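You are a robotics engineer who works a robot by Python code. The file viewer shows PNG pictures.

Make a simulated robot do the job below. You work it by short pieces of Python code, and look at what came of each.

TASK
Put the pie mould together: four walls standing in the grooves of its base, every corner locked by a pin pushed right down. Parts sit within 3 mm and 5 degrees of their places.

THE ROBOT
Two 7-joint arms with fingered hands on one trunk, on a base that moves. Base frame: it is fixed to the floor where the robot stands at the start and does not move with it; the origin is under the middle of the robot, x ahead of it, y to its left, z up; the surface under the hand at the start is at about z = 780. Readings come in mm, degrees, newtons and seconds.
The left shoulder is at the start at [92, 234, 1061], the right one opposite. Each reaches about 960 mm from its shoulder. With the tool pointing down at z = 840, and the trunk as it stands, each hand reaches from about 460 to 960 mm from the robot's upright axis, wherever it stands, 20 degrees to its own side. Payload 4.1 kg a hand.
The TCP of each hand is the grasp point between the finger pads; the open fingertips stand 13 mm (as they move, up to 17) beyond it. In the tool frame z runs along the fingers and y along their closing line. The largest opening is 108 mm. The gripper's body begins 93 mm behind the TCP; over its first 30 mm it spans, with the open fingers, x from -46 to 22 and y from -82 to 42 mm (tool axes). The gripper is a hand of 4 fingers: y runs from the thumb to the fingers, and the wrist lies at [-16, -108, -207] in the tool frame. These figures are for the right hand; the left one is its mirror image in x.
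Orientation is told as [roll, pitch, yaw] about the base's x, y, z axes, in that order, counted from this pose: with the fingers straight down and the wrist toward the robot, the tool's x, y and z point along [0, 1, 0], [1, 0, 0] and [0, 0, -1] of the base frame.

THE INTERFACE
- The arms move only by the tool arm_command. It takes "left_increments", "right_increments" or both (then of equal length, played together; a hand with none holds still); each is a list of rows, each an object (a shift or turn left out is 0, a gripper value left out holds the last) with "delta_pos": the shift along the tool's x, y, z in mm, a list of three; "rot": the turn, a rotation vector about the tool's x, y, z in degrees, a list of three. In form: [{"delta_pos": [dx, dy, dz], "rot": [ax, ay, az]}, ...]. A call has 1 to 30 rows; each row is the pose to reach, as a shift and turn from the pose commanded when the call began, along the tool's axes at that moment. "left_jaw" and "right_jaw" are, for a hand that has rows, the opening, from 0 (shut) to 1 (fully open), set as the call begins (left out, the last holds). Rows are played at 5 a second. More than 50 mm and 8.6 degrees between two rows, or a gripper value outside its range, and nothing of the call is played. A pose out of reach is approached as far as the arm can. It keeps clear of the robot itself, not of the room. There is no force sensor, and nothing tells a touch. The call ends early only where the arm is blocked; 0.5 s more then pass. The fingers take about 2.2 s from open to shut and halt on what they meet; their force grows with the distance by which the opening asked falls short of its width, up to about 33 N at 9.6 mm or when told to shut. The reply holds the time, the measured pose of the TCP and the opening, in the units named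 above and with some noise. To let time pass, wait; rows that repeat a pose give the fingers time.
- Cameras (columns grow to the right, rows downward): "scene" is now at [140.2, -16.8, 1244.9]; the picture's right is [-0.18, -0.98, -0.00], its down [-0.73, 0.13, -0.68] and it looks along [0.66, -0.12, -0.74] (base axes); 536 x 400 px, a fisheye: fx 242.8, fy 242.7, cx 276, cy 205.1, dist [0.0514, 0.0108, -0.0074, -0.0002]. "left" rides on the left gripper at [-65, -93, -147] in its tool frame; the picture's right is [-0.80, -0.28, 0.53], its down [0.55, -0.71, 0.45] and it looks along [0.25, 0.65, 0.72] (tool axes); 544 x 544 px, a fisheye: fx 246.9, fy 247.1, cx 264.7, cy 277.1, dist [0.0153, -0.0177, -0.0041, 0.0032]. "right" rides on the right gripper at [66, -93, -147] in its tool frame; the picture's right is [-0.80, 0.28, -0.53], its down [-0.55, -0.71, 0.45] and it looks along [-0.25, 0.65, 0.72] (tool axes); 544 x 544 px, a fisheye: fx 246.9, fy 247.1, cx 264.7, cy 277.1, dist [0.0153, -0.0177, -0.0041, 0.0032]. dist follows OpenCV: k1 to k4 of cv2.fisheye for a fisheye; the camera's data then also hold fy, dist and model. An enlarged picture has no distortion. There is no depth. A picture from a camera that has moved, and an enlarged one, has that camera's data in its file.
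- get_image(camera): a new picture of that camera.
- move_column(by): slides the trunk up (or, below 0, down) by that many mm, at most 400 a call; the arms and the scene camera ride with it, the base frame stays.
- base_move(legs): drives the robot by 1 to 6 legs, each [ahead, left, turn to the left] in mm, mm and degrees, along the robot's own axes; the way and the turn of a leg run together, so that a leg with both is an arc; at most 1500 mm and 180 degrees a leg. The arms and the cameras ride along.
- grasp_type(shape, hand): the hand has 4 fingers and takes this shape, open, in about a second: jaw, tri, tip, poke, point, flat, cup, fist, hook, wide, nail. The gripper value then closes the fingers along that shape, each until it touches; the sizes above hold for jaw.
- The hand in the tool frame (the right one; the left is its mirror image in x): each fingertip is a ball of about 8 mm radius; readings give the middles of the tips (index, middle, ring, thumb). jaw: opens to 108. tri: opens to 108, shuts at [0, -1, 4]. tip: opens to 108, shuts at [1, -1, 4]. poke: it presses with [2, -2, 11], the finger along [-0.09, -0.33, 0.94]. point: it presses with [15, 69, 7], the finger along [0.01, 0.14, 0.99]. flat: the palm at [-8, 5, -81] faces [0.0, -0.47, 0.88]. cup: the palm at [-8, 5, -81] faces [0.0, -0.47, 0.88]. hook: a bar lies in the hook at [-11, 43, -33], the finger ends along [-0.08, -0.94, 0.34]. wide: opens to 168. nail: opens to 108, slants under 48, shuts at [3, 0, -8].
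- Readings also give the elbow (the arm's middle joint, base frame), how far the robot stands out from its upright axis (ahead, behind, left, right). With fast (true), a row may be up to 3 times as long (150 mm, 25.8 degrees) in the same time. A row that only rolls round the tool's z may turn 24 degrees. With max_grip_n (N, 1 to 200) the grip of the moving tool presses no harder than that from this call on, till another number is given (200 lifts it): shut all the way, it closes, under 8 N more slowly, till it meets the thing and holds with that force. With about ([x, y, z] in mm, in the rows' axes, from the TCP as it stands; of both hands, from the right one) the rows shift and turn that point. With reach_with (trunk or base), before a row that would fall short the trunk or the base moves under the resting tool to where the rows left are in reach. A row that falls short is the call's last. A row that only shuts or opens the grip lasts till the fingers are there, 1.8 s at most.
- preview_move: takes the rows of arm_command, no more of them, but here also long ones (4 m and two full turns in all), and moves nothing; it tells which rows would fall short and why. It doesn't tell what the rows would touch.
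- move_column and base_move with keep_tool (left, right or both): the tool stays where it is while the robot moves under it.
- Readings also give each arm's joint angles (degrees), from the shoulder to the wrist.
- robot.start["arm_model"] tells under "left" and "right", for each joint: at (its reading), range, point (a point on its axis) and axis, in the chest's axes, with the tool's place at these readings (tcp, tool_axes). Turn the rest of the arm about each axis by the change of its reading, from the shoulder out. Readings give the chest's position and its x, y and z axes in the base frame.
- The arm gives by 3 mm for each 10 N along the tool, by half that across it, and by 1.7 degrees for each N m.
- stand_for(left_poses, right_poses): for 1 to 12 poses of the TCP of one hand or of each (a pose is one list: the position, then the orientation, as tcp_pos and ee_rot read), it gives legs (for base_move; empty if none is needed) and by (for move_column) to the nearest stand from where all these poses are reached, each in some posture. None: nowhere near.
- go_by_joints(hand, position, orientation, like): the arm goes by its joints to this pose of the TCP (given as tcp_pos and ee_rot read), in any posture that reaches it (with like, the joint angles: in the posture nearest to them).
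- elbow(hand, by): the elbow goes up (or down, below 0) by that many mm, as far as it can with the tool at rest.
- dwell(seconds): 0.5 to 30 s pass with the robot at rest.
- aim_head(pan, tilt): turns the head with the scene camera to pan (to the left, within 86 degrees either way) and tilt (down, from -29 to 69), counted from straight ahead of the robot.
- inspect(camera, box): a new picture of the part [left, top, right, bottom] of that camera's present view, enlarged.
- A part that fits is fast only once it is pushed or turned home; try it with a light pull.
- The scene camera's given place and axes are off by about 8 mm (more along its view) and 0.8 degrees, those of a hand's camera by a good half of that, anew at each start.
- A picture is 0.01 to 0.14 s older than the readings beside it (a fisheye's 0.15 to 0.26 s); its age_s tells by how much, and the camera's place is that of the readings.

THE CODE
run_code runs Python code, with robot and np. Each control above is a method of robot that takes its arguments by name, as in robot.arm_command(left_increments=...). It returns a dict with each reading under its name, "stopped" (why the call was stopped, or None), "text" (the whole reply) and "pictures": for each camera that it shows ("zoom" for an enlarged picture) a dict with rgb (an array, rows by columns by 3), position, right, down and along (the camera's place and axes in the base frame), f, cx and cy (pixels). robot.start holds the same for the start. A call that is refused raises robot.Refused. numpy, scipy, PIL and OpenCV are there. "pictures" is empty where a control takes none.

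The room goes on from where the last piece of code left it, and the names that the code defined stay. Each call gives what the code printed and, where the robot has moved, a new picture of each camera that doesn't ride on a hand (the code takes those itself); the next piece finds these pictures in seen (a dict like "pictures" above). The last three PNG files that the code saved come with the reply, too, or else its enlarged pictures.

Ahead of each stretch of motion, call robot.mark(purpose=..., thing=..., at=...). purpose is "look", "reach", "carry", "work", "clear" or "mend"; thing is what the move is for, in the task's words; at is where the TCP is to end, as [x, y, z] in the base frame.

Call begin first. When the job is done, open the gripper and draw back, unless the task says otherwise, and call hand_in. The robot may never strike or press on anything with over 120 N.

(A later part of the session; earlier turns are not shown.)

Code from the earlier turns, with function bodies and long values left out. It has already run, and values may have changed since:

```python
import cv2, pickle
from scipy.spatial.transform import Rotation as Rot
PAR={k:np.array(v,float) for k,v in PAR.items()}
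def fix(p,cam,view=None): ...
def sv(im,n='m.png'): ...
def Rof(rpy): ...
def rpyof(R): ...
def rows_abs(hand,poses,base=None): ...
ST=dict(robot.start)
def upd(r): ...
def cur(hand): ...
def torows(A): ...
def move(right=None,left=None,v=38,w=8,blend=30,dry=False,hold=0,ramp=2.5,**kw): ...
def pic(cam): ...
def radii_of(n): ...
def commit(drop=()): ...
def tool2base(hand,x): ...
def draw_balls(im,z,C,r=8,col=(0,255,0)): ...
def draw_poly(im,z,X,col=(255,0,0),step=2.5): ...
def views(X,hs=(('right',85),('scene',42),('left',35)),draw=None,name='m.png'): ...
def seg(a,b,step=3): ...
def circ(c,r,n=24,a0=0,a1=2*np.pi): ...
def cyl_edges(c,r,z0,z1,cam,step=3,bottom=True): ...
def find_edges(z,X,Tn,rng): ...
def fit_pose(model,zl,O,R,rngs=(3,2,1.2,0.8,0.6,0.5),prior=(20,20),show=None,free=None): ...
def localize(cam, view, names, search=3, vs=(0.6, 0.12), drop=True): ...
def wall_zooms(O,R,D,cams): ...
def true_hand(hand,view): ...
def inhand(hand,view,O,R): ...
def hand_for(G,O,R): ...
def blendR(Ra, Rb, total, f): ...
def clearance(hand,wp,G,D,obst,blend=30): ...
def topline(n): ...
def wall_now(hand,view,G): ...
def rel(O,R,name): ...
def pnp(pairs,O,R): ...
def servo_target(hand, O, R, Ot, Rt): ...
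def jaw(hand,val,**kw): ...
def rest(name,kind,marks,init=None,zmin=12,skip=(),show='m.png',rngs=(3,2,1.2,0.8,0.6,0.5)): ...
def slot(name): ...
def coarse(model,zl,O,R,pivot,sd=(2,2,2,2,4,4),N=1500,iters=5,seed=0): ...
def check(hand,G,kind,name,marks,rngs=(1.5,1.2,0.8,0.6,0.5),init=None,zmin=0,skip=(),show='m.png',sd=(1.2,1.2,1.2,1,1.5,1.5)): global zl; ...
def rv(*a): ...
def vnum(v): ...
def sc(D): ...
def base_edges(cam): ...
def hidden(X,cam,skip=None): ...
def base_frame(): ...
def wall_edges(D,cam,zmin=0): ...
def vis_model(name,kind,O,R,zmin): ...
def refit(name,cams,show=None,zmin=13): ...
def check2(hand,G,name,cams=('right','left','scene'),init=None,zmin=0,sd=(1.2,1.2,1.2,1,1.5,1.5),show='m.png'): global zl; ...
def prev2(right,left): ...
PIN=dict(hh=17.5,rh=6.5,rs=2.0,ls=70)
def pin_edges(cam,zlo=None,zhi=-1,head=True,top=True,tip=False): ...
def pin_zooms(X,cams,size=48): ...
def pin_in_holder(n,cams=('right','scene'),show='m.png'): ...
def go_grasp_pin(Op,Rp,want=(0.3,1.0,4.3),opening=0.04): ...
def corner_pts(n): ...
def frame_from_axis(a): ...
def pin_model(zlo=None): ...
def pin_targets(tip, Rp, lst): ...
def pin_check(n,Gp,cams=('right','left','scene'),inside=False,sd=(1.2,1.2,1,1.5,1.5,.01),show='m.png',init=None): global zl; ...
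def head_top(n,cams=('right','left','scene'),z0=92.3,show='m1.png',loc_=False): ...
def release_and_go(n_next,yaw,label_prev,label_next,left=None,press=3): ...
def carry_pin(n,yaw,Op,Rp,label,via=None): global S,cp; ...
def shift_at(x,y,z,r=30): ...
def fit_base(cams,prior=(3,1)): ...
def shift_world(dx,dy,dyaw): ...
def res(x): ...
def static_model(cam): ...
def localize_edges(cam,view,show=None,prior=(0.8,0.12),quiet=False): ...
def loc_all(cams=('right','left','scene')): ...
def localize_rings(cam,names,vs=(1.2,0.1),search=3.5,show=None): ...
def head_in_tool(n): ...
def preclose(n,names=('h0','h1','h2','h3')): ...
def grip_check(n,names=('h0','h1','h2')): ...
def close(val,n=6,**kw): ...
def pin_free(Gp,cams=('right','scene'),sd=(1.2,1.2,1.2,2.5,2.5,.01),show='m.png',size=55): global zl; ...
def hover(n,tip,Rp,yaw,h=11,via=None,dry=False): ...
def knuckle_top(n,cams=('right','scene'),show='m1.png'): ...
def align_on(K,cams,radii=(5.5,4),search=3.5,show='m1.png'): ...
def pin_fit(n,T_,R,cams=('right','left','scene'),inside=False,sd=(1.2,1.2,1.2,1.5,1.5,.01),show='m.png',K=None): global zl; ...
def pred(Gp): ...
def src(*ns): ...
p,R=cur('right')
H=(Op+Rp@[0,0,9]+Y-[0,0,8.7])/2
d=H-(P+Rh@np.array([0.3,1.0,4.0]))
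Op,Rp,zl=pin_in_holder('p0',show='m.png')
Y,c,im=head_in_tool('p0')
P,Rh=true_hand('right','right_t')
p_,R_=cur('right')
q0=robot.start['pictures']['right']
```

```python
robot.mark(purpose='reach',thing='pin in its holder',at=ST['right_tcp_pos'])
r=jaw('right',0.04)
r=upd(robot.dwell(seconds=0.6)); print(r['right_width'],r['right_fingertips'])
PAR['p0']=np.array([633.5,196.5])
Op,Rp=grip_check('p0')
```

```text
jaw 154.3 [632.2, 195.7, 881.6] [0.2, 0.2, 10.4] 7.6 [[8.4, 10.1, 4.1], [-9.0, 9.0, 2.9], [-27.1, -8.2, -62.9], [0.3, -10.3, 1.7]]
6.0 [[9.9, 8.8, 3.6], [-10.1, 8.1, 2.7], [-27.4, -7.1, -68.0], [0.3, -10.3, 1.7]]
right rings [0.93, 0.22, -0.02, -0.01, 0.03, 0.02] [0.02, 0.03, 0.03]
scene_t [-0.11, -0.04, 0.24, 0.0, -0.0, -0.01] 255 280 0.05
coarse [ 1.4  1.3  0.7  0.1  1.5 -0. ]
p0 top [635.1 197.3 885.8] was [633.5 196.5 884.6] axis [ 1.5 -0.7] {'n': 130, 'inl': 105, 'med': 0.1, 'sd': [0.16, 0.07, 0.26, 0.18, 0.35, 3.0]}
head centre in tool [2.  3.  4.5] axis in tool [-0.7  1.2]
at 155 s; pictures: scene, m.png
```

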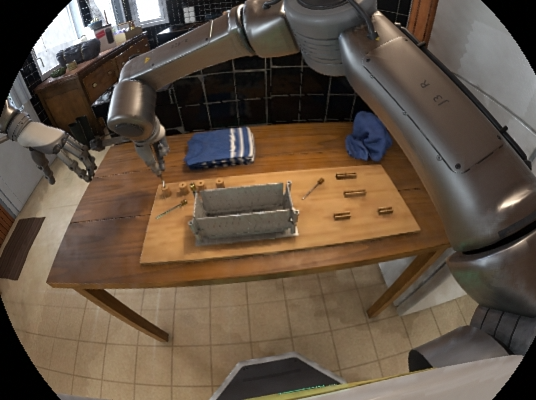

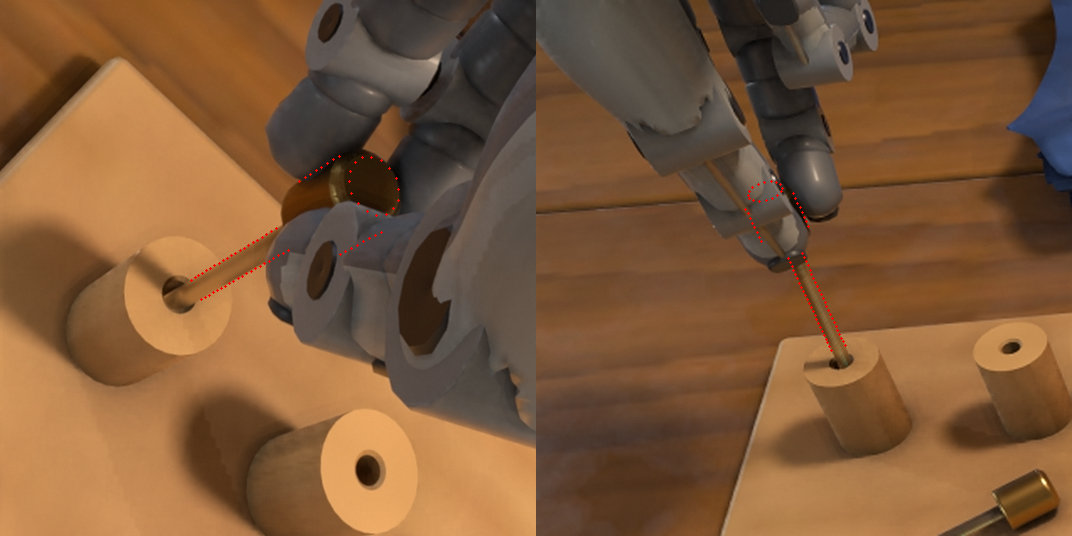

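```python
cp=corner_pts('NR'); OB,RB=base_frame()
robot.mark(purpose='carry',thing='pin for the near right corner',at=(cp['S']+[0,0,87]).round(1).tolist())
p,R=cur('right'); ax=np.array([0.015,-0.008,1.0])
P,Rh=true_hand('right','right_t'); Gp=(Rh.T@(Op-Rp[:,2]*75-P),Rh.T@Rp)
r=move(right=[(p+ax*62,R)],v=10,ramp=3,hold=2); print(r['right_fingertips'])
localize_rings('right',['h0','h1','h2','h3']); localize_edges('scene','scene_t',prior=(0.4,0.05))
tip,Rp,Gp=pin_free(Gp)
```

```text
rows 10 t 157.8 stopped None
  right [633.3, 195.9, 943.9] [0.2, 0.2, 10.4] w 4.5 q [118.6, 17.6, -96.9, 68.8, -89.7, 61.1, -110.2]
[[9.7, 9.8, 4.9], [-8.8, 8.9, 3.9], [-26.8, -6.0, -67.5], [1.2, -10.9, 2.5]]
right rings [-0.16, 1.23, 0.12, -0.01, -0.02, -0.06] [0.05, 0.04, 0.1, 0.04]
scene_t [-0.06, -0.04, 0.22, 0.0, -0.0, -0.0] 250 278 0.05
coarse [-0.7 -2.1 -1.  -0.3 -1.4  0. ]
tip [635.6 197.  855. ] head in tool [1.  2.3 4.2] axis in tool [-0.  -0.9] {'n': 220, 'inl': 177, 'med': 0.05, 'sd': [0.12, 0.06, 0.22, 0.09, 0.16, 2.99]}
at 158 s; pictures: scene, m.png
```

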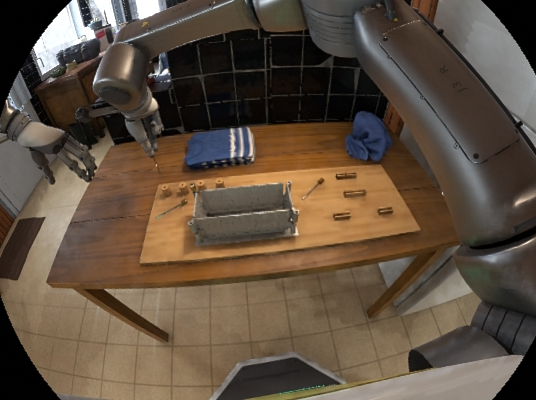

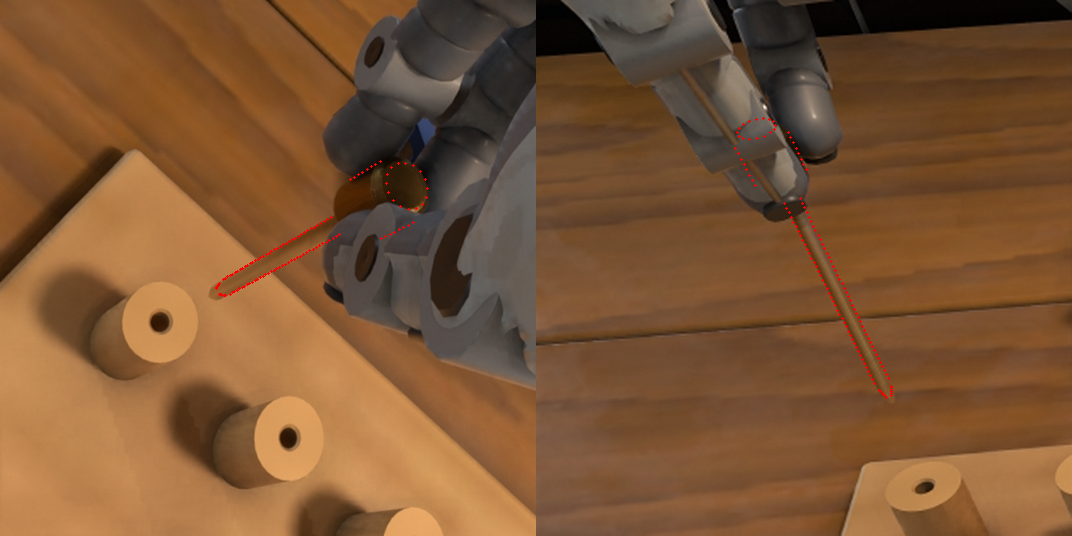

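```python
print({k:(RB.T@(v-cp['S'])).round(1).tolist() for k,v in cp.items()})
hover('NR',tip,Rp,-62,h=11,via=np.array([8,-8]),dry=True)
```

```text
{'top': [-0.1, -4.5, 67.4], 'bot': [-0.2, -2.1, 37.6], 'ltop': [-2.2, -0.2, 35.2], 'lbot': [-0.8, -0.1, 11.3], 'S': [0.0, 0.0, 0.0]}
[ 448.6 -109.3  964. ] [  0.    0.9 -62. ]
21 rows: every row is in reach
right fingertips at the last pose, as now bent (base frame): [[460.0, -113.0, 958.0], [443.0, -121.0, 959.0], [420.0, -117.0, 1030.0], [442.0, -99.0, 960.0]]
at 158 s; pictures: scene
```

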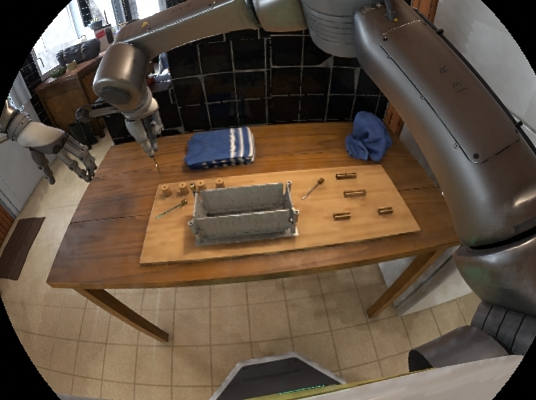

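```python
hover('NR',tip,Rp,-62,h=11,via=np.array([8,-8]))
r=upd(robot.dwell(seconds=0.5))
loc_all()
refit('right',[('right','right_t'),('scene','scene_t')]); refit('near',[('right','right_t'),('scene','scene_t')])
cp=corner_pts('NR'); print({k:(RB.T@(v-cp['S'])).round(1).tolist() for k,v in cp.items()})
K=knuckle_top('NR')
T_,R_=pred(Gp)
tip,Rp,Gp2=pin_fit('NR',T_,R_,cams=('right','scene'),K=K)
```

```text
[ 448.6 -109.3  964. ] [  0.    0.9 -62. ]
21 rows: every row is in reach
right fingertips at the last pose, as now bent (base frame): [[460.0, -113.0, 958.0], [443.0, -121.0, 959.0], [420.0, -117.0, 1030.0], [442.0, -99.0, 960.0]]
rows 22 t 162.9 stopped None
  right [446.7, -109.0, 964.1] [0.1, 0.7, -62.2] w 4.5 q [134.4, 45.0, -111.8, 118.0, -73.5, 87.2, -34.5]
4.5 [[10.1, 10.3, 3.8], [-8.7, 8.9, 4.6], [-27.4, -6.1, -65.9], [1.2, -10.9, 2.5]]
right_t [0.09, 0.32, -0.14, -0.03, -0.0, -0.03] 27 34 0.05
left_t [-0.38, -0.26, 1.0, 0.03, -0.06, 0.02] 142 195 0.1
scene_t [-0.08, -0.11, 0.28, 0.01, -0.0, -0.01] 256 280 0.05
right ([-0.44, 0.32, -0.63], [0.05, 3.92, 0.17]) {'n': 302, 'inl': 233, 'med': 0.11, 'sd': [0.1, 0.14, 0.11, 0.13, 0.08, 0.05]}
near ([-0.25, 0.16, -0.57], [-0.05, 3.41, -0.14]) {'n': 335, 'inl': 256, 'med': 0.1, 'sd': [0.09, 0.05, 0.09, 0.06, 0.1, 0.03]}
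{'top': [0.3, -4.4, 68.3], 'bot': [0.3, -2.4, 38.5], 'ltop': [-2.2, -0.2, 35.8], 'lbot': [-0.8, -0.1, 11.8], 'S': [0.0, 0.0, 0.0]}
right [0.06, -3.61, 69.11] scene [-0.38, -4.2, 69.11] tri [0.09, -4.13, 68.46] [0.2, 0.2]
coarse [-1.2 -1.2 -3.1  1.7  4.2 -0. ]
tip rel. socket [-2.   2.  78.1] rel. knuckle top [-1.9  5.9  9. ] head [ -2.   -3.6 161.9] axis [-0.  -3.9] {'n': 223, 'inl': 189, 'med': 0.08, 'sd': [0.07, 0.07, 0.19, 0.11, 0.22, 2.97]}
at 163 s; pictures: scene, m1.png, m.png
```

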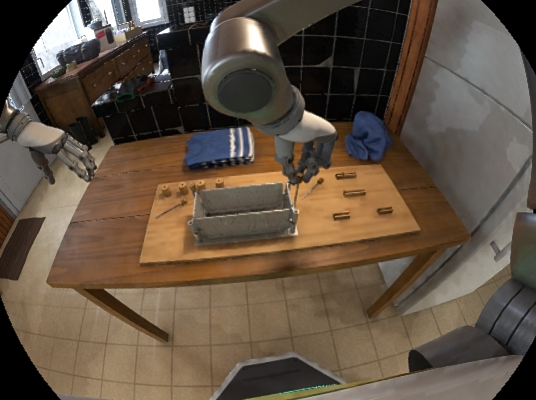

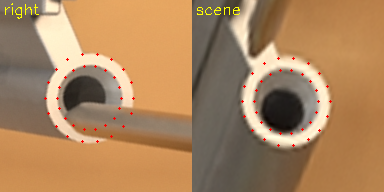

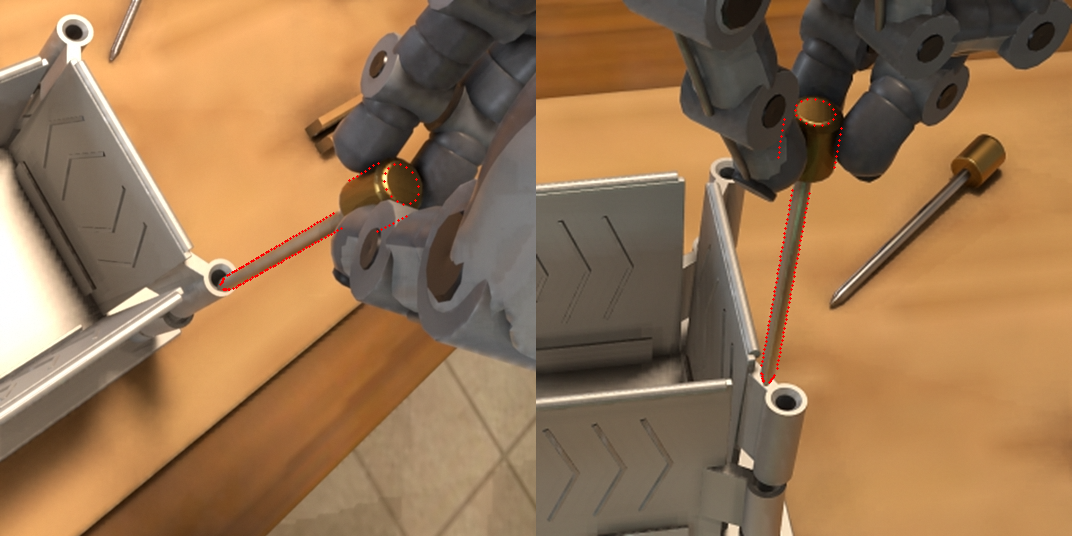

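```python
K=cp['S']+RB@[0,-4.1,69.0]; axp=Rp[:,2]
tg=pin_targets(tip,Rp,[(K+axp*3.5,axp),(K-axp*8,axp)])
robot.mark(purpose='work',thing='pin into the near right corner',at=tg[-1][0].round(1).tolist())
r=move(right=tg,v=5,blend=3,hold=2,ramp=1.5); print(r['right_fingertips'])
localize_edges('scene','scene_t',prior=(0.4,0.05)); localize_edges('right','right_t',prior=(0.7,0.1))
T_,R_=pred(Gp2)
tip,Rp,Gp3=pin_fit('NR',T_,R_,cams=('right','scene'),K=K,inside=True)
```

```text
rows 6 t 165.5 stopped None
  right [447.3, -113.9, 946.8] [0.1, 0.7, -62.2] w 5.2 q [132.8, 44.7, -112.5, 119.0, -75.4, 86.0, -32.8]
[[9.4, 11.4, 4.0], [-8.2, 8.4, 3.7], [-27.1, -6.6, -64.3], [1.2, -10.9, 2.5]]
scene_t [-0.05, -0.07, 0.23, 0.01, 0.0, -0.01] 255 276 0.05
right_t [-0.01, 0.26, -0.11, -0.04, 0.0, -0.0] 26 33 0.06
coarse [ 1.9  0.4 -0.1 -0.5  0.3 -0. ]
tip rel. socket [-0.5 -4.8 61.1] rel. knuckle top [-0.5 -0.7 -7.9] head [ -0.5  -9.4 144.9] axis [ 0.  -3.1] {'n': 188, 'inl': 171, 'med': 0.1, 'sd': [0.07, 0.07, 0.19, 0.13, 0.2, 3.0]}
at 166 s; pictures: scene, m.png
```

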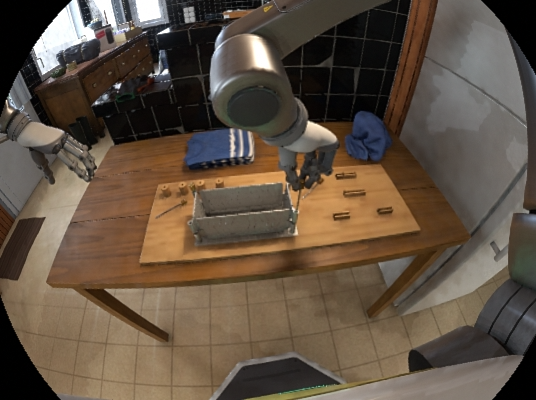

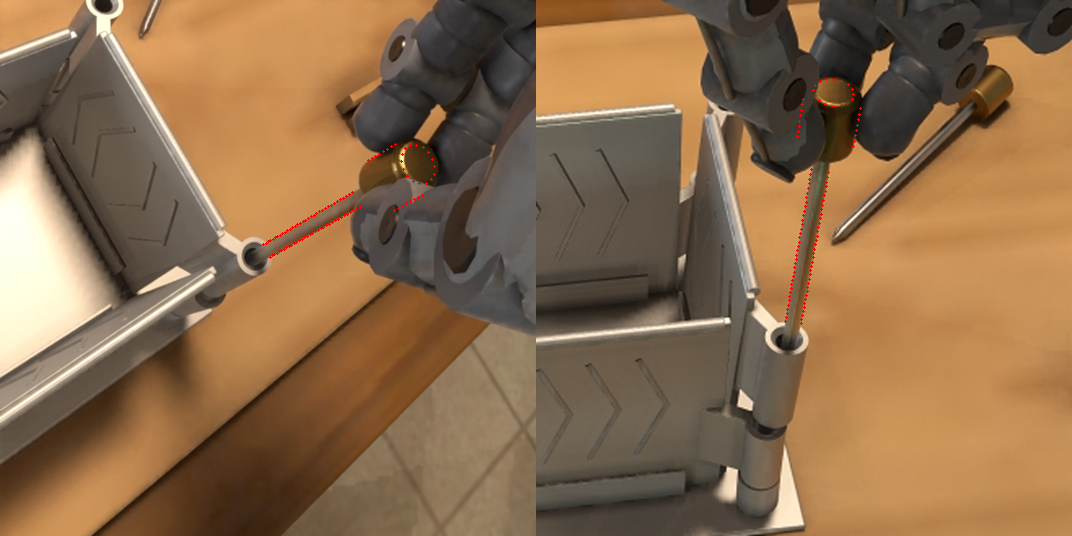

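```python
S=cp['S']
def axv(ax,ay): return RB@np.array([np.tan(np.radians(ax)),np.tan(np.radians(ay)),1.0])
tg=pin_targets(tip,Rp,[(S+RB@[-0.2,-3.2,52],axv(0,-2.3)),(S+RB@[-0.2,0.0,44.5],axv(0,0))])
r=move(right=tg,v=4.5,blend=3,hold=2,ramp=1.5); print(r['right_fingertips'])
localize_edges('scene','scene_t',prior=(0.4,0.05)); localize_edges('right','right_t',prior=(0.7,0.1))
T_,R_=pred(Gp3)
tip,Rp,Gp4=pin_fit('NR',T_,R_,cams=('right','scene'),K=S+[0,0,69],inside=True)
K2=knuckle_top('NR',cams=('scene','right'))
```

```text
rows 6 t 167.6 stopped None
  right [449.2, -104.9, 928.5] [-1.3, -1.6, -62.1] w 5.2 q [131.4, 40.0, -112.9, 117.3, -75.7, 86.6, -30.9]
[[8.9, 10.0, 5.1], [-8.6, 9.2, 4.9], [-26.0, -7.1, -65.3], [-1.0, -11.9, 1.8]]
scene_t [-0.11, -0.06, 0.28, 0.01, -0.01, -0.01] 259 280 0.05
right_t [0.03, -0.32, 0.13, 0.03, 0.01, 0.02] 23 30 0.05
coarse [-1.  -0.7  1.5  0.3  0.6  0. ]
tip rel. socket [-0.5  1.8 44.7] rel. knuckle top [ -0.5   1.8 -24.3] head [  0.5   0.4 128.7] axis [ 0.7 -1. ] {'n': 141, 'inl': 123, 'med': 0.09, 'sd': [0.07, 0.08, 0.2, 0.2, 0.16, 3.0]}
scene [0.82, -1.22, 69.11] right [0.39, -1.31, 69.11] tri [0.41, -1.09, 69.52] [0.0, 0.0]
at 168 s; pictures: scene, m.png, m1.png
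```

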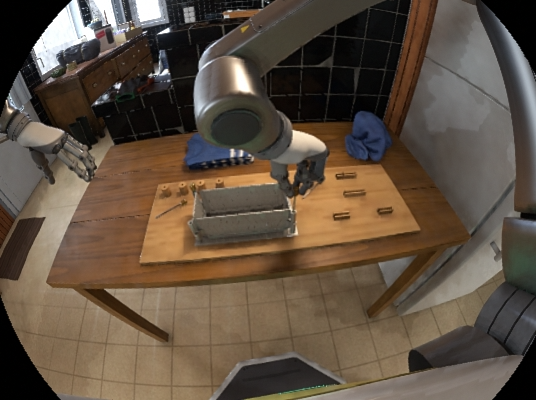

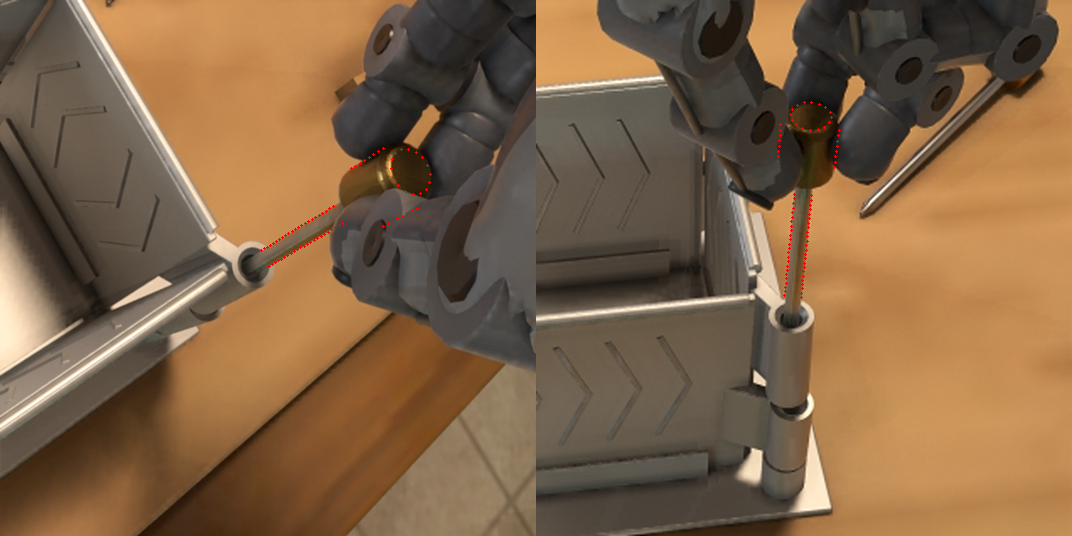

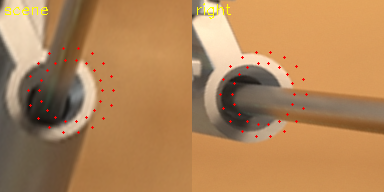

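```python
p,R=cur('right')
d1=RB@[-0.7,-0.9,-6]; d2=RB@[-0.7,-0.9,-19]
r=move(right=[(p+d1,R),(p+d2,R)],v=4.5,blend=2,hold=2,ramp=1.5); print(r['right_fingertips'])
localize_edges('scene','scene_t',prior=(0.4,0.05)); localize_edges('right','right_t',prior=(0.7,0.1))
T_,R_=pred(Gp4)
tip,Rp,Gp5=pin_fit('NR',T_,R_,cams=('right','scene'),K=S+[0,0,69],inside=True)
```

```text
rows 6 t 169.4 stopped None
  right [449.8, -105.9, 910.2] [-1.3, -1.6, -62.1] w 5.2 q [130.1, 38.2, -114.3, 118.0, -77.2, 84.5, -28.6]
[[8.9, 10.0, 5.1], [-8.6, 9.2, 4.9], [-26.0, -7.1, -65.3], [-1.0, -11.9, 1.8]]
scene_t [-0.12, 0.06, 0.2, 0.0, 0.0, 0.01] 255 280 0.05
right_t [-0.35, -0.42, 0.08, 0.03, -0.02, 0.03] 23 28 0.05
coarse [-0.3 -1.8 -0.7  1.4  0.6  0. ]
tip rel. socket [-1.1  1.4 26.4] rel. knuckle top [ -1.1   1.4 -42.6] head [ -0.1  -0.5 110.3] axis [ 0.7 -1.3] {'n': 97, 'inl': 73, 'med': 0.1, 'sd': [0.07, 0.09, 0.24, 0.28, 0.24, 3.0]}
at 169 s; pictures: scene, m.png
```

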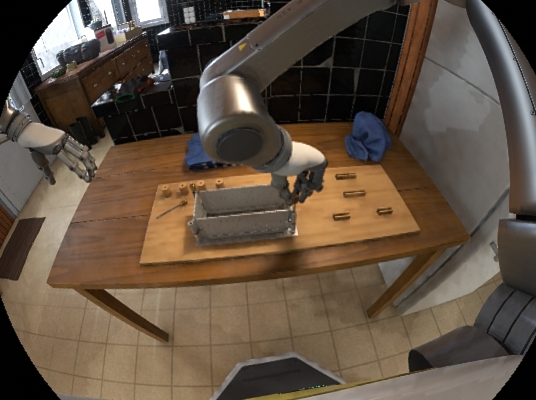

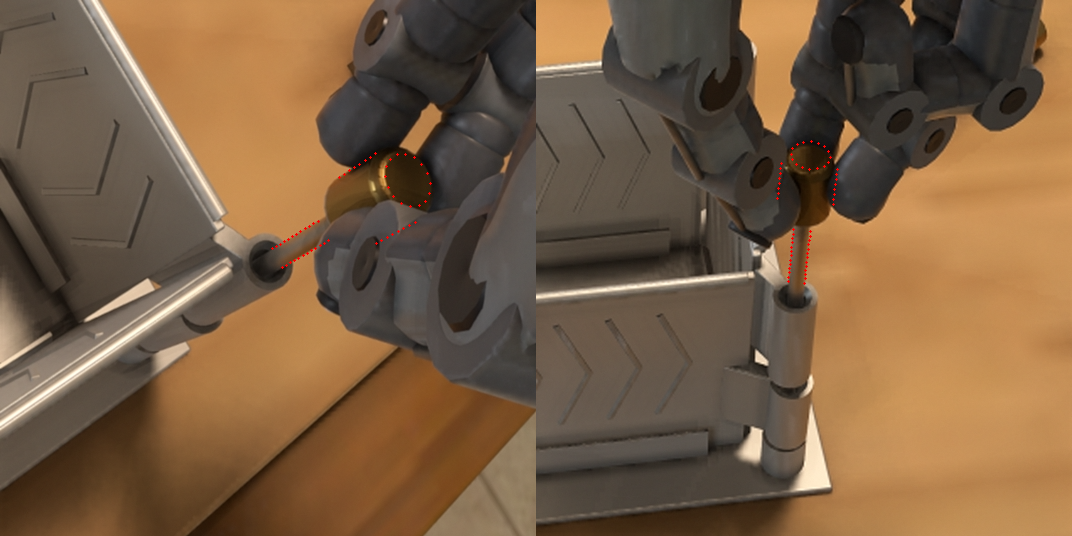

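```python
p,R=cur('right')
r=move(right=[(p+RB@[0.1,0.4,-10],R),(p+RB@[0.1,0.4,-28.3],R)],v=5,blend=2,hold=2,ramp=1.5); print(r['right_fingertips'])
localize_edges('scene','scene_t',prior=(0.4,0.05)); localize_edges('right','right_t',prior=(0.7,0.1))
t=head_top('NR',cams=('right','scene'))
zs=views(S+[0,0,65],hs=(('right',60),('scene',26),('left',22)))
```

```text
rows 8 t 171.9 stopped None
  right [449.5, -105.5, 884.8] [-1.3, -1.6, -62.1] w 4.9 q [127.5, 36.0, -115.1, 118.1, -79.5, 83.1, -25.7]
[[10.4, 10.1, 4.6], [-9.3, 8.2, 4.3], [-26.6, -6.7, -66.3], [0.9, -12.3, 3.5]]
scene_t [-0.09, -0.14, 0.31, 0.0, -0.0, -0.02] 252 273 0.05
right_t [0.24, 0.63, -0.17, -0.06, 0.02, -0.01] 25 29 0.05
coarse [ 0.8 -0.6 -0.3  0.   0.  -0. ]
NR head top rel. socket floor [0.68, -0.59, 92.04] {'n': 51, 'inl': 29, 'med': 0.19, 'sd': [0.11, 0.14, 0.21, 0.29, 0.29, 0.3]}
at 172 s; pictures: scene, m1.png, m.png
```

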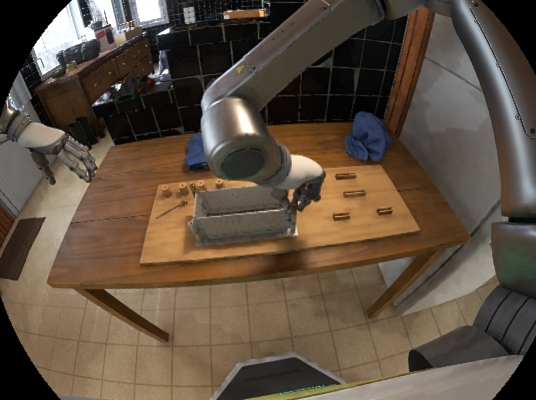

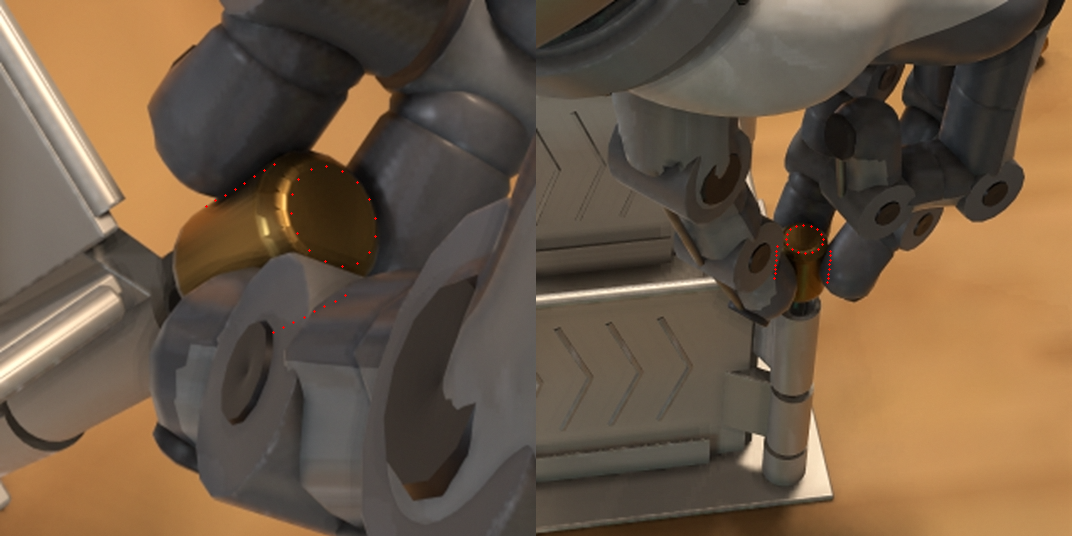

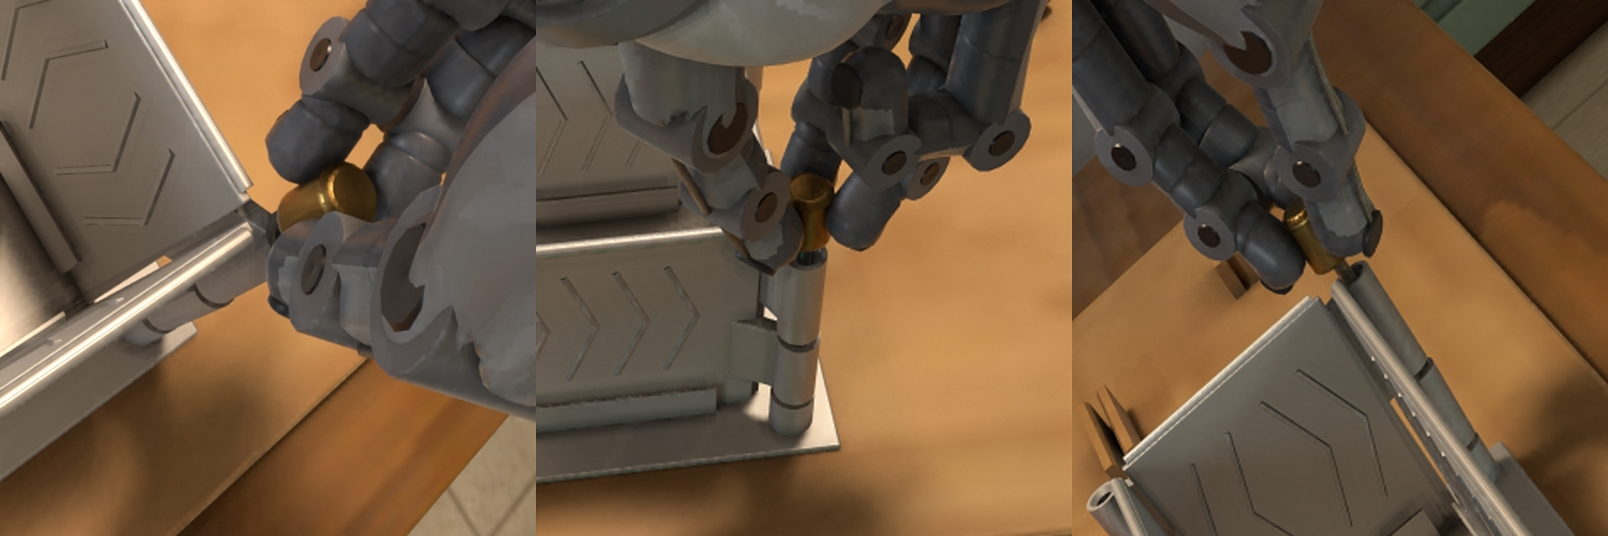

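```python
p,R=cur('right')
robot.mark(purpose='clear',thing='near right pin',at=(p+[0,0,45]).round(1).tolist())
r=upd(robot.arm_command(right_increments=torows([np.r_[R.T@[0,0,3*k],0,0,0] for k in (0.5,1,1)]),right_jaw=0.28))
print('open',r['right_width'],r['right_tcp_pos'])
p,R=cur('right')
HA=np.array([596.,-220.,799.]); yawA=-140.6
RgA=Rof([0,0,yawA])
wp=[(p+[0,0,42],R),(np.r_[(p[:2]+HA[:2])/2,925],Rof([0,0,-102])),(HA+[0,0,75],RgA)]
robot.mark(purpose='reach',thing='pin lying right of the mould',at=HA.tolist())
move(right=wp,blend=[20,50],dry=True)
r=move(right=wp,blend=[20,50],v=28)
r=upd(robot.grasp_type(shape='nail',hand='right')); print(r['right_width'],r['right_fingertips'])
for c in ('right','scene'):
    p=pic(c); im=cv2.resize(p['rgb'],None,fx=1.8,fy=1.8,interpolation=cv2.INTER_CUBIC); sv(im,c+'.png')
print(robot.start['arm_model']['right'])
```

```text
open 21.6 [449.7, -104.7, 885.8]
14 rows: every row is in reach
right fingertips at the last pose, as now bent (base frame): [[585.0, -242.0, 870.0], [573.0, -227.0, 870.0], [584.0, -195.0, 935.0], [611.0, -206.0, 871.0]]
rows 14 t 176.3 stopped None
  right [595.5, -221.5, 873.1] [0.1, -0.2, -140.9] w 29.0 q [113.1, 41.7, -129.2, 73.3, -50.0, 97.6, -8.2]
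101.2 [[1.1, 60.8, 3.6], [-9.7, -4.9, -47.4], [-27.3, -7.9, -59.0], [-6.6, -59.6, 1.6]]
{'at': [72.38, 79.14, -29.53, 93.67, -99.6, 94.45, -151.0], 'range': [[-66.0, 170.0], [-23.0, 147.0], [-147.0, 147.0], [2.0, 144.0], [-164.0, 164.0], [-115.0, 115.0], [-172.0, 172.0]], 'point': [[65.7, -164.7, 0.7], [86.4, -233.8, 15.4], [137.8, -335.5, 30.0], [279.1, -559.2, 83.1], [362.7, -535.0, 150.8], [482.5, -369.4, 264.2], [515.9, -369.4, 220.5]], 'axis': [[-0.0012, -0.9551, 0.2964], [-0.2989, -0.2825, -0.9115], [0.4477, -0.8851, 0.1275], [-0.5859, -0.1827, 0.7895], [0.6454, 0.484, 0.5909], [-0.3854, 0.8743, -0.295], [0.6074, -0.0003, -0.7944]], 'slides': [False, False, False, False, False, False, False], 'tcp': [592.2, -353.3, 58.0], 'tool_axes': [[-0.0004, 1.0, -0.0007], [1.0, 0.0004, 0.007], [0.007, -0.0007, -1.0]]}
at 178 s; pictures: scene, right.png, scene.png
```

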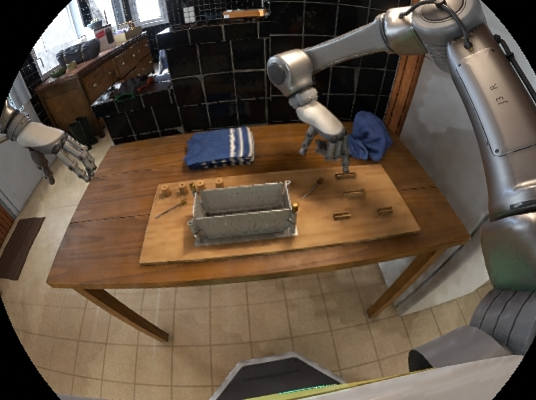

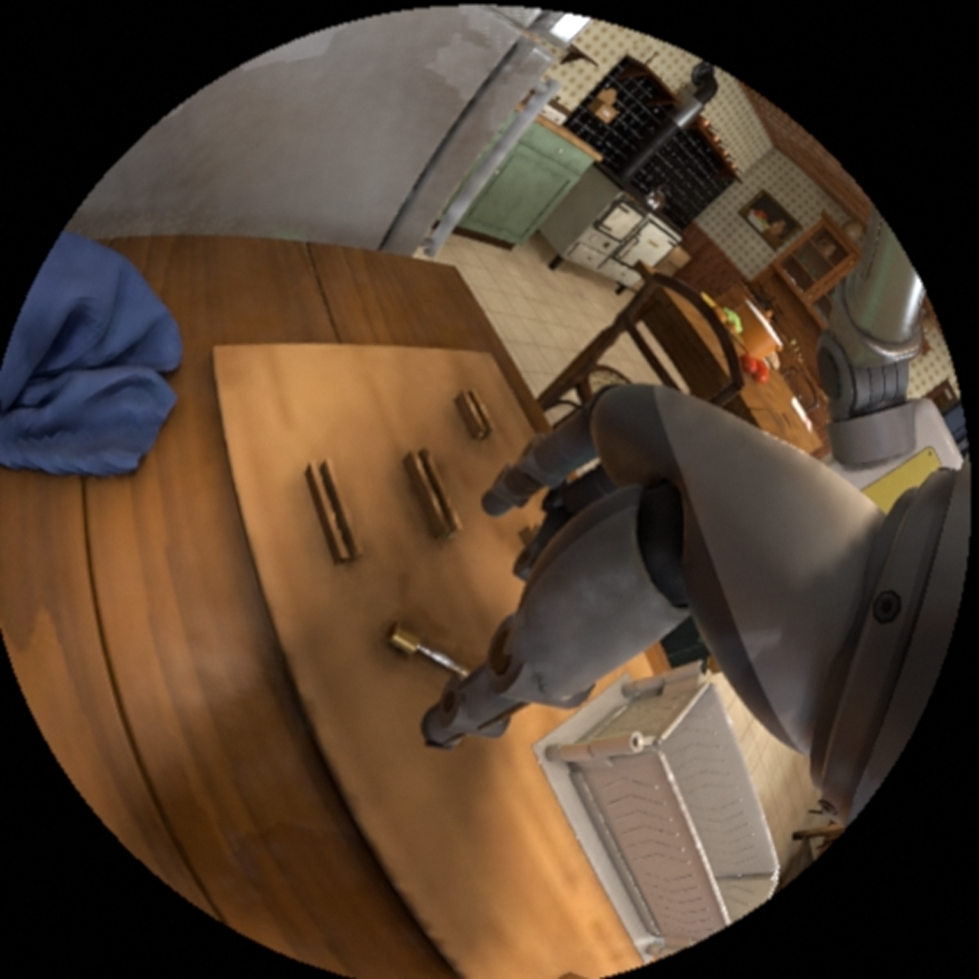

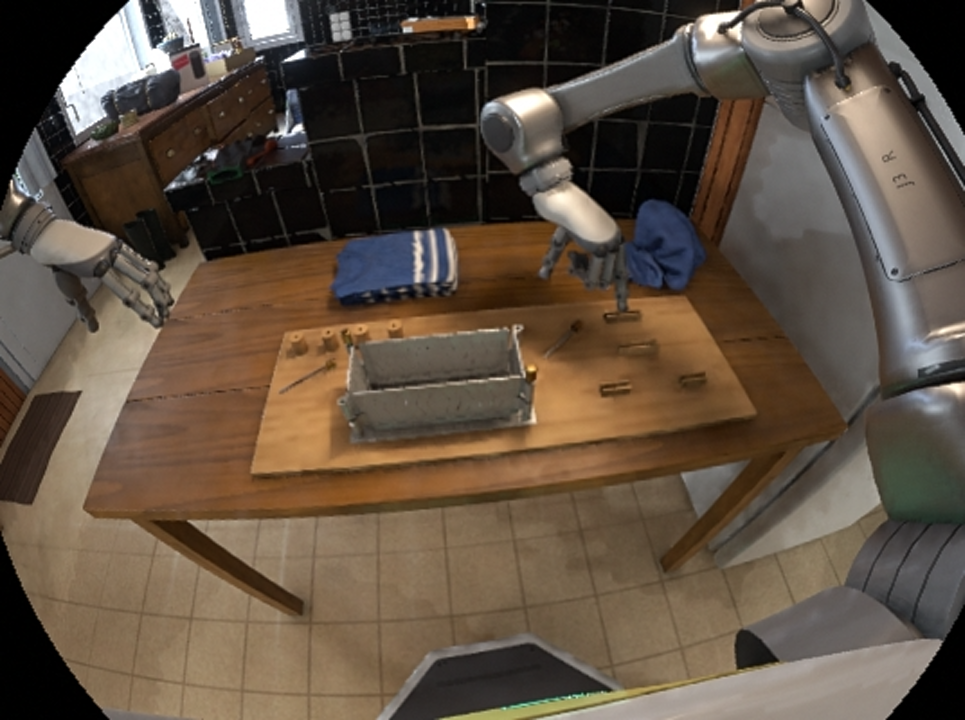

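```python
localize_edges('scene','scene_t',prior=(0.4,0.05)); localize_edges('right','right_t',prior=(0.7,0.1)); localize_edges('left','left_t',prior=(0.7,0.1))
head_top('NR',cams=('scene','left'))
head_top('FL',cams=('scene','left'))
def gen_model(zlo=None,top=True):
    def m(c):
        zl0=-PIN['ls']+5 if zlo is None else zlo
        d=np.hypot(*c[:2]); hide=PIN['rh']*max(c[2],0)/max(d,1); zh=min(-1,-hide-0.5); E=[]
        if zh>zl0+2: E+=cyl_edges((0,0),PIN['rs'],zl0,zh,c,step=1.5,bottom=False)
        E+=cyl_edges((0,0),6.3,1.0,PIN['hh']-2.5,c,step=1.2,bottom=False)
        a=np.arctan2(c[1],c[0])
        def arc(r,z,a0,a1,n):
            t=np.linspace(a0,a1,n); return np.c_[r*np.cos(t),r*np.sin(t),np.full(n,z)],np.c_[-np.sin(t),np.cos(t),np.zeros(n)]
        if c[2]>PIN['hh']:
            if top: E.append(arc(4.9,PIN['hh'],0,2*np.pi*15/16,16))
            E.append(arc(6.3,0,a-1.2,a+1.2,9))
        elif c[2]<0:
            E.append(arc(6.3,0,a-1.2,a+1.2,9)); E.append(arc(4.9,PIN['hh'],a-0.9,a+0.9,7))
        if zlo is None:
            u=np.array([np.cos(a+np.pi/2),np.sin(a+np.pi/2),0])
            E+=[seg(s*u*1.8+[0,0,-PIN['ls']+3.8],s*u*0.7+[0,0,-PIN['ls']+0.1],0.6) for s in (1,-1)]
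        return np.vstack([e[0] for e in E]),np.vstack([e[1] for e in E])
    return m
def frame_ax(a):
    a=a/np.linalg.norm(a); x=np.cross([0.01,0.02,1.0] if abs(a[2])<0.9 else [0,1.,0],a); x/=np.linalg.norm(x); return np.c_[x,np.cross(a,x),a]
def any_fit(H,ax,cams,sd=(2,2,2,2,2,2),zlo=None,show='m.png',size=58):
    ax=ax/np.linalg.norm(ax); O=H-ax*8.7; R=frame_ax(ax); L=(75 if zlo is None else -zlo)
    zl=pin_zooms(O-ax*(L-17)/2,cams,size); mdl=gen_model(zlo)
    if sd is not None: O,R=coarse(mdl,zl,O,R,np.array([0,0,9.]),sd)
    O,R,info=fit_pose(mdl,zl,O,R,rngs=(1.2,1,.8,.6,.5),prior=(2,3),show=show)
    ax=R[:,2]; H=O+ax*8.7; print('head',H,'tip',O-ax*75,'axis',ax.round(3),info); return H,ax
HA,axA=any_fit(HA,np.array([55,-67,5.5]),('right','scene'))
print('yaw for pick',np.degrees(np.arctan2(-axA[0],axA[1])),'slope',np.degrees(np.arcsin(axA[2])))
```

```text
scene_t [-0.07, -0.07, 0.33, 0.01, 0.0, -0.01] 257 279 0.05
right_t [-0.61, -0.12, 0.06, 0.03, -0.07, -0.0] 70 85 0.05
left_t [-0.41, -0.29, 0.86, 0.02, -0.06, 0.05] 143 187 0.05
coarse [-1.1 -0.9 -1.4  0.  -0.  -0. ]
NR head top rel. socket floor [-0.92, -0.96, 90.92] {'n': 54, 'inl': 39, 'med': 0.1, 'sd': [0.11, 0.11, 0.13, 0.29, 0.29, 0.3]}
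coarse [-0.1  3.4 -1.3 -0.   0.   0. ]
FL head top rel. socket floor [-0.28, 3.72, 90.82] {'n': 60, 'inl': 52, 'med': 0.12, 'sd': [0.1, 0.12, 0.14, 0.29, 0.29, 0.3]}
coarse [-1.1 -0.6  0.4  0.3 -1.8 -4.1]
head [ 595.4 -220.7  798.7] tip [ 544.3 -154.6  794.2] axis [ 0.6 -0.8  0.1] {'n': 222, 'inl': 181, 'med': 0.09, 'sd': [0.07, 0.09, 0.09, 1.84, 2.37, 0.18]}
yaw for pick -142.26481660901348 slope 3.042138455761518
at 187 s; pictures: m1.png, m.png
```

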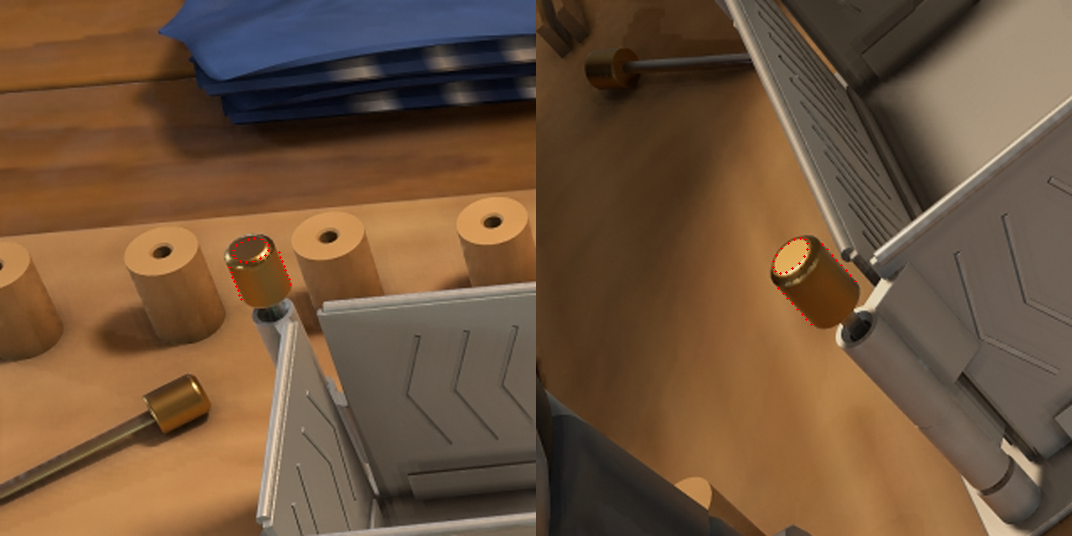

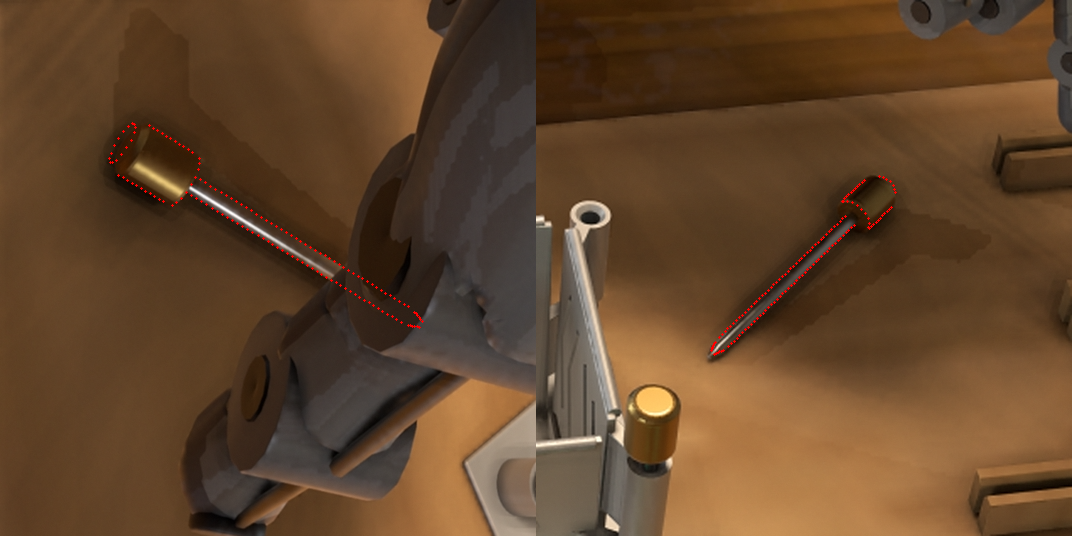

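```python
cpF=corner_pts('FR'); SF=cpF['S']
def pickR(ax,theta,hand='right'):
    s=1 if hand=='right' else -1   # head toward the index side
    yaw=np.degrees(np.arctan2(-s*ax[0],s*ax[1])); return Rof([0,0,yaw])@rv(0,-s*theta,0)
def insR(a_t,psi):
    # tool orientation with the tool-frame pin axis a_t upright and tool y heading psi
    y=np.array([0,1.,0]); y=y-a_t*(y@a_t); y/=np.linalg.norm(y); A=np.c_[a_t,y,np.cross(a_t,y)]
    Y_=np.array([np.cos(np.radians(psi)),np.sin(np.radians(psi)),0]); B=np.c_[[0,0,1.],Y_,np.cross([0,0,1.],Y_)]
    return B@A.T
def prevR(hand,lst):
    try: return robot.preview_move(**{hand+'_increments':rows_abs(hand,lst)})['text']
    except robot.Refused as ex: return 'REF '+str(ex)
from scipy.spatial.transform import Slerp
def slerp(Ra,Rb,f): return Slerp([0,1],Rot.from_matrix([Ra,Rb]))(f).as_matrix()
Rpk=pickR(axA,10); a_t=Rpk.T@axA; print(rpyof(Rpk),a_t.round(3))
for psi in (-45,-25,0,20,45):
    Ri=insR(a_t,psi); ang=np.degrees(Rot.from_matrix(Rpk.T@Ri).magnitude())
    lst=[(HA+[0,0,0],Rpk),(HA+[0,0,60],Rpk)]+[(HA+[0,0,60]+(SF+[0,0,175]-HA-[0,0,60])*f,slerp(Rpk,Ri,f)) for f in (.25,.5,.75,1)]+[(SF+[0,0,130],Ri),(SF+[0,0,82],Ri)]
    print(psi,rpyof(Ri),round(ang),'wrist',SF+[0,0,82]+Ri@[-16,-108,-207],prevR('right',lst))
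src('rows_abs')
```

```text
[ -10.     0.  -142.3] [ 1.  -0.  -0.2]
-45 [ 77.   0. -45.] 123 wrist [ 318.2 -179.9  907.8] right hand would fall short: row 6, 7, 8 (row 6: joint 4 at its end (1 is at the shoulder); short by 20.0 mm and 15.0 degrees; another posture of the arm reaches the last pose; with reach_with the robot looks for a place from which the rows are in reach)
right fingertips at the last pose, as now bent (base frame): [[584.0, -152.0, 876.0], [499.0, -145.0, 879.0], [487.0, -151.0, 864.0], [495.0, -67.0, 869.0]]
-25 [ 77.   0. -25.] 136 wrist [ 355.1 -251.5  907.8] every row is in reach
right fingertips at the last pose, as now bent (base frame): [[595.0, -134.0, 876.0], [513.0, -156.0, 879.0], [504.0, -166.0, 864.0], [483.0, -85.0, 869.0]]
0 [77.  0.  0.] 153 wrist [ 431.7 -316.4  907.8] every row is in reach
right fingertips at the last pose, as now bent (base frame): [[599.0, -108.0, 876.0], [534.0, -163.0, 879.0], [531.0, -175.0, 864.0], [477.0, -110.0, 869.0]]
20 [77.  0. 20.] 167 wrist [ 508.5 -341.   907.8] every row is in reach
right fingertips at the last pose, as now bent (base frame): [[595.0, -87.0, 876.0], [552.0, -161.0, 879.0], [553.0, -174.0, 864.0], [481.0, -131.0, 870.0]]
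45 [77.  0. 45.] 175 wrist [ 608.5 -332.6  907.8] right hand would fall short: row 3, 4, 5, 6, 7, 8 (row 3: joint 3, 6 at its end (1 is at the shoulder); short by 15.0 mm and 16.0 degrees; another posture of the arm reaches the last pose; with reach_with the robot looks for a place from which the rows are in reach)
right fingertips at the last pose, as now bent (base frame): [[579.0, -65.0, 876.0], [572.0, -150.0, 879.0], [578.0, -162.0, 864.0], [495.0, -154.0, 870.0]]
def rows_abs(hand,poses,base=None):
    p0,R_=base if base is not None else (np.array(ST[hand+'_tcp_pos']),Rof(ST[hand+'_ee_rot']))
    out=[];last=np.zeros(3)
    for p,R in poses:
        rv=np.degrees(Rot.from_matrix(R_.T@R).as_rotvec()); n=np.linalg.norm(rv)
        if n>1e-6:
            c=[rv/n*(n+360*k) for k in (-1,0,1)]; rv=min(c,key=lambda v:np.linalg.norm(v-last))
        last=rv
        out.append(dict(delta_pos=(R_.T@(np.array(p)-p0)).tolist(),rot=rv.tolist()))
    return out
at 189 s; pictures: scene
```

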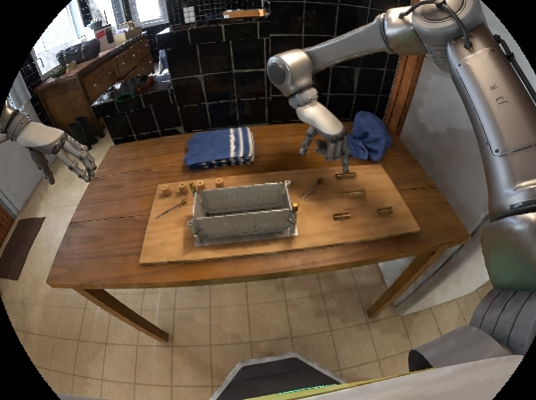

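```python
Rpk=pickR(axA,10)
r=move(right=[(HA-Rpk@[3,0,0]+[0,0,26],Rpk)],v=12,w=3,right_jaw=0.22,hold=4); print(r['right_fingertips'])
localize_edges('scene','scene_t',prior=(0.4,0.05)); localize_edges('right','right_t',prior=(0.7,0.1))
def hand_cam(hand):
    # hand pose from its camera's localised pose
    p=pic(hand); b=fix(p,hand,hand+'_t'); a=fix(p,hand)
    Ra=np.array([a['right'],a['down'],a['along']]).T; Rb=np.array([b['right'],b['down'],b['along']]).T; D=Rb@Ra.T
    R=cur(hand)[1]; P=np.array(p['position'])-R@np.array([65.6 if hand=='right' else -65.4,-92.8,-147.1])
    return b['position']+D@(P-a['position']),D@R
def show_tips(hand,X,cams,size=34,name='m.png',idx=(0,3)):
    P,Rh=hand_cam(hand); tips=P+np.array(ST[hand+'_fingertips'])[list(idx)]@Rh.T; ims=[]
    for z in pin_zooms(X,cams,size):
        im=z['rgb'].copy(); draw_balls(im,z,tips); ims.append(im[:536,:536])
    sv(np.hstack(ims),name); return tips
P,Rh=hand_cam('right'); print(P)
print(show_tips('right',P-[0,0,8],('right','scene','left'),40))
```

```text
rows 7 t 193.1 stopped None
  right [592.7, -218.4, 825.9] [-10.2, -0.2, -142.1] w 23.4 q [105.3, 41.8, -127.0, 68.4, -46.6, 97.7, -14.7]
[[2.4, 18.3, -8.2], [-8.3, -3.8, -51.0], [-27.3, -7.9, -59.0], [0.2, -20.2, -8.9]]
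scene_t [-0.13, -0.11, 0.32, 0.01, -0.0, -0.02] 261 279 0.05
right_t [-0.65, -0.15, 0.22, 0.03, -0.06, 0.04] 82 91 0.05
[ 593.  -218.2  825.5]
[[ 580.9 -232.4  833.2]
 [ 610.  -207.1  834.2]]
at 193 s; pictures: scene, m.png
```

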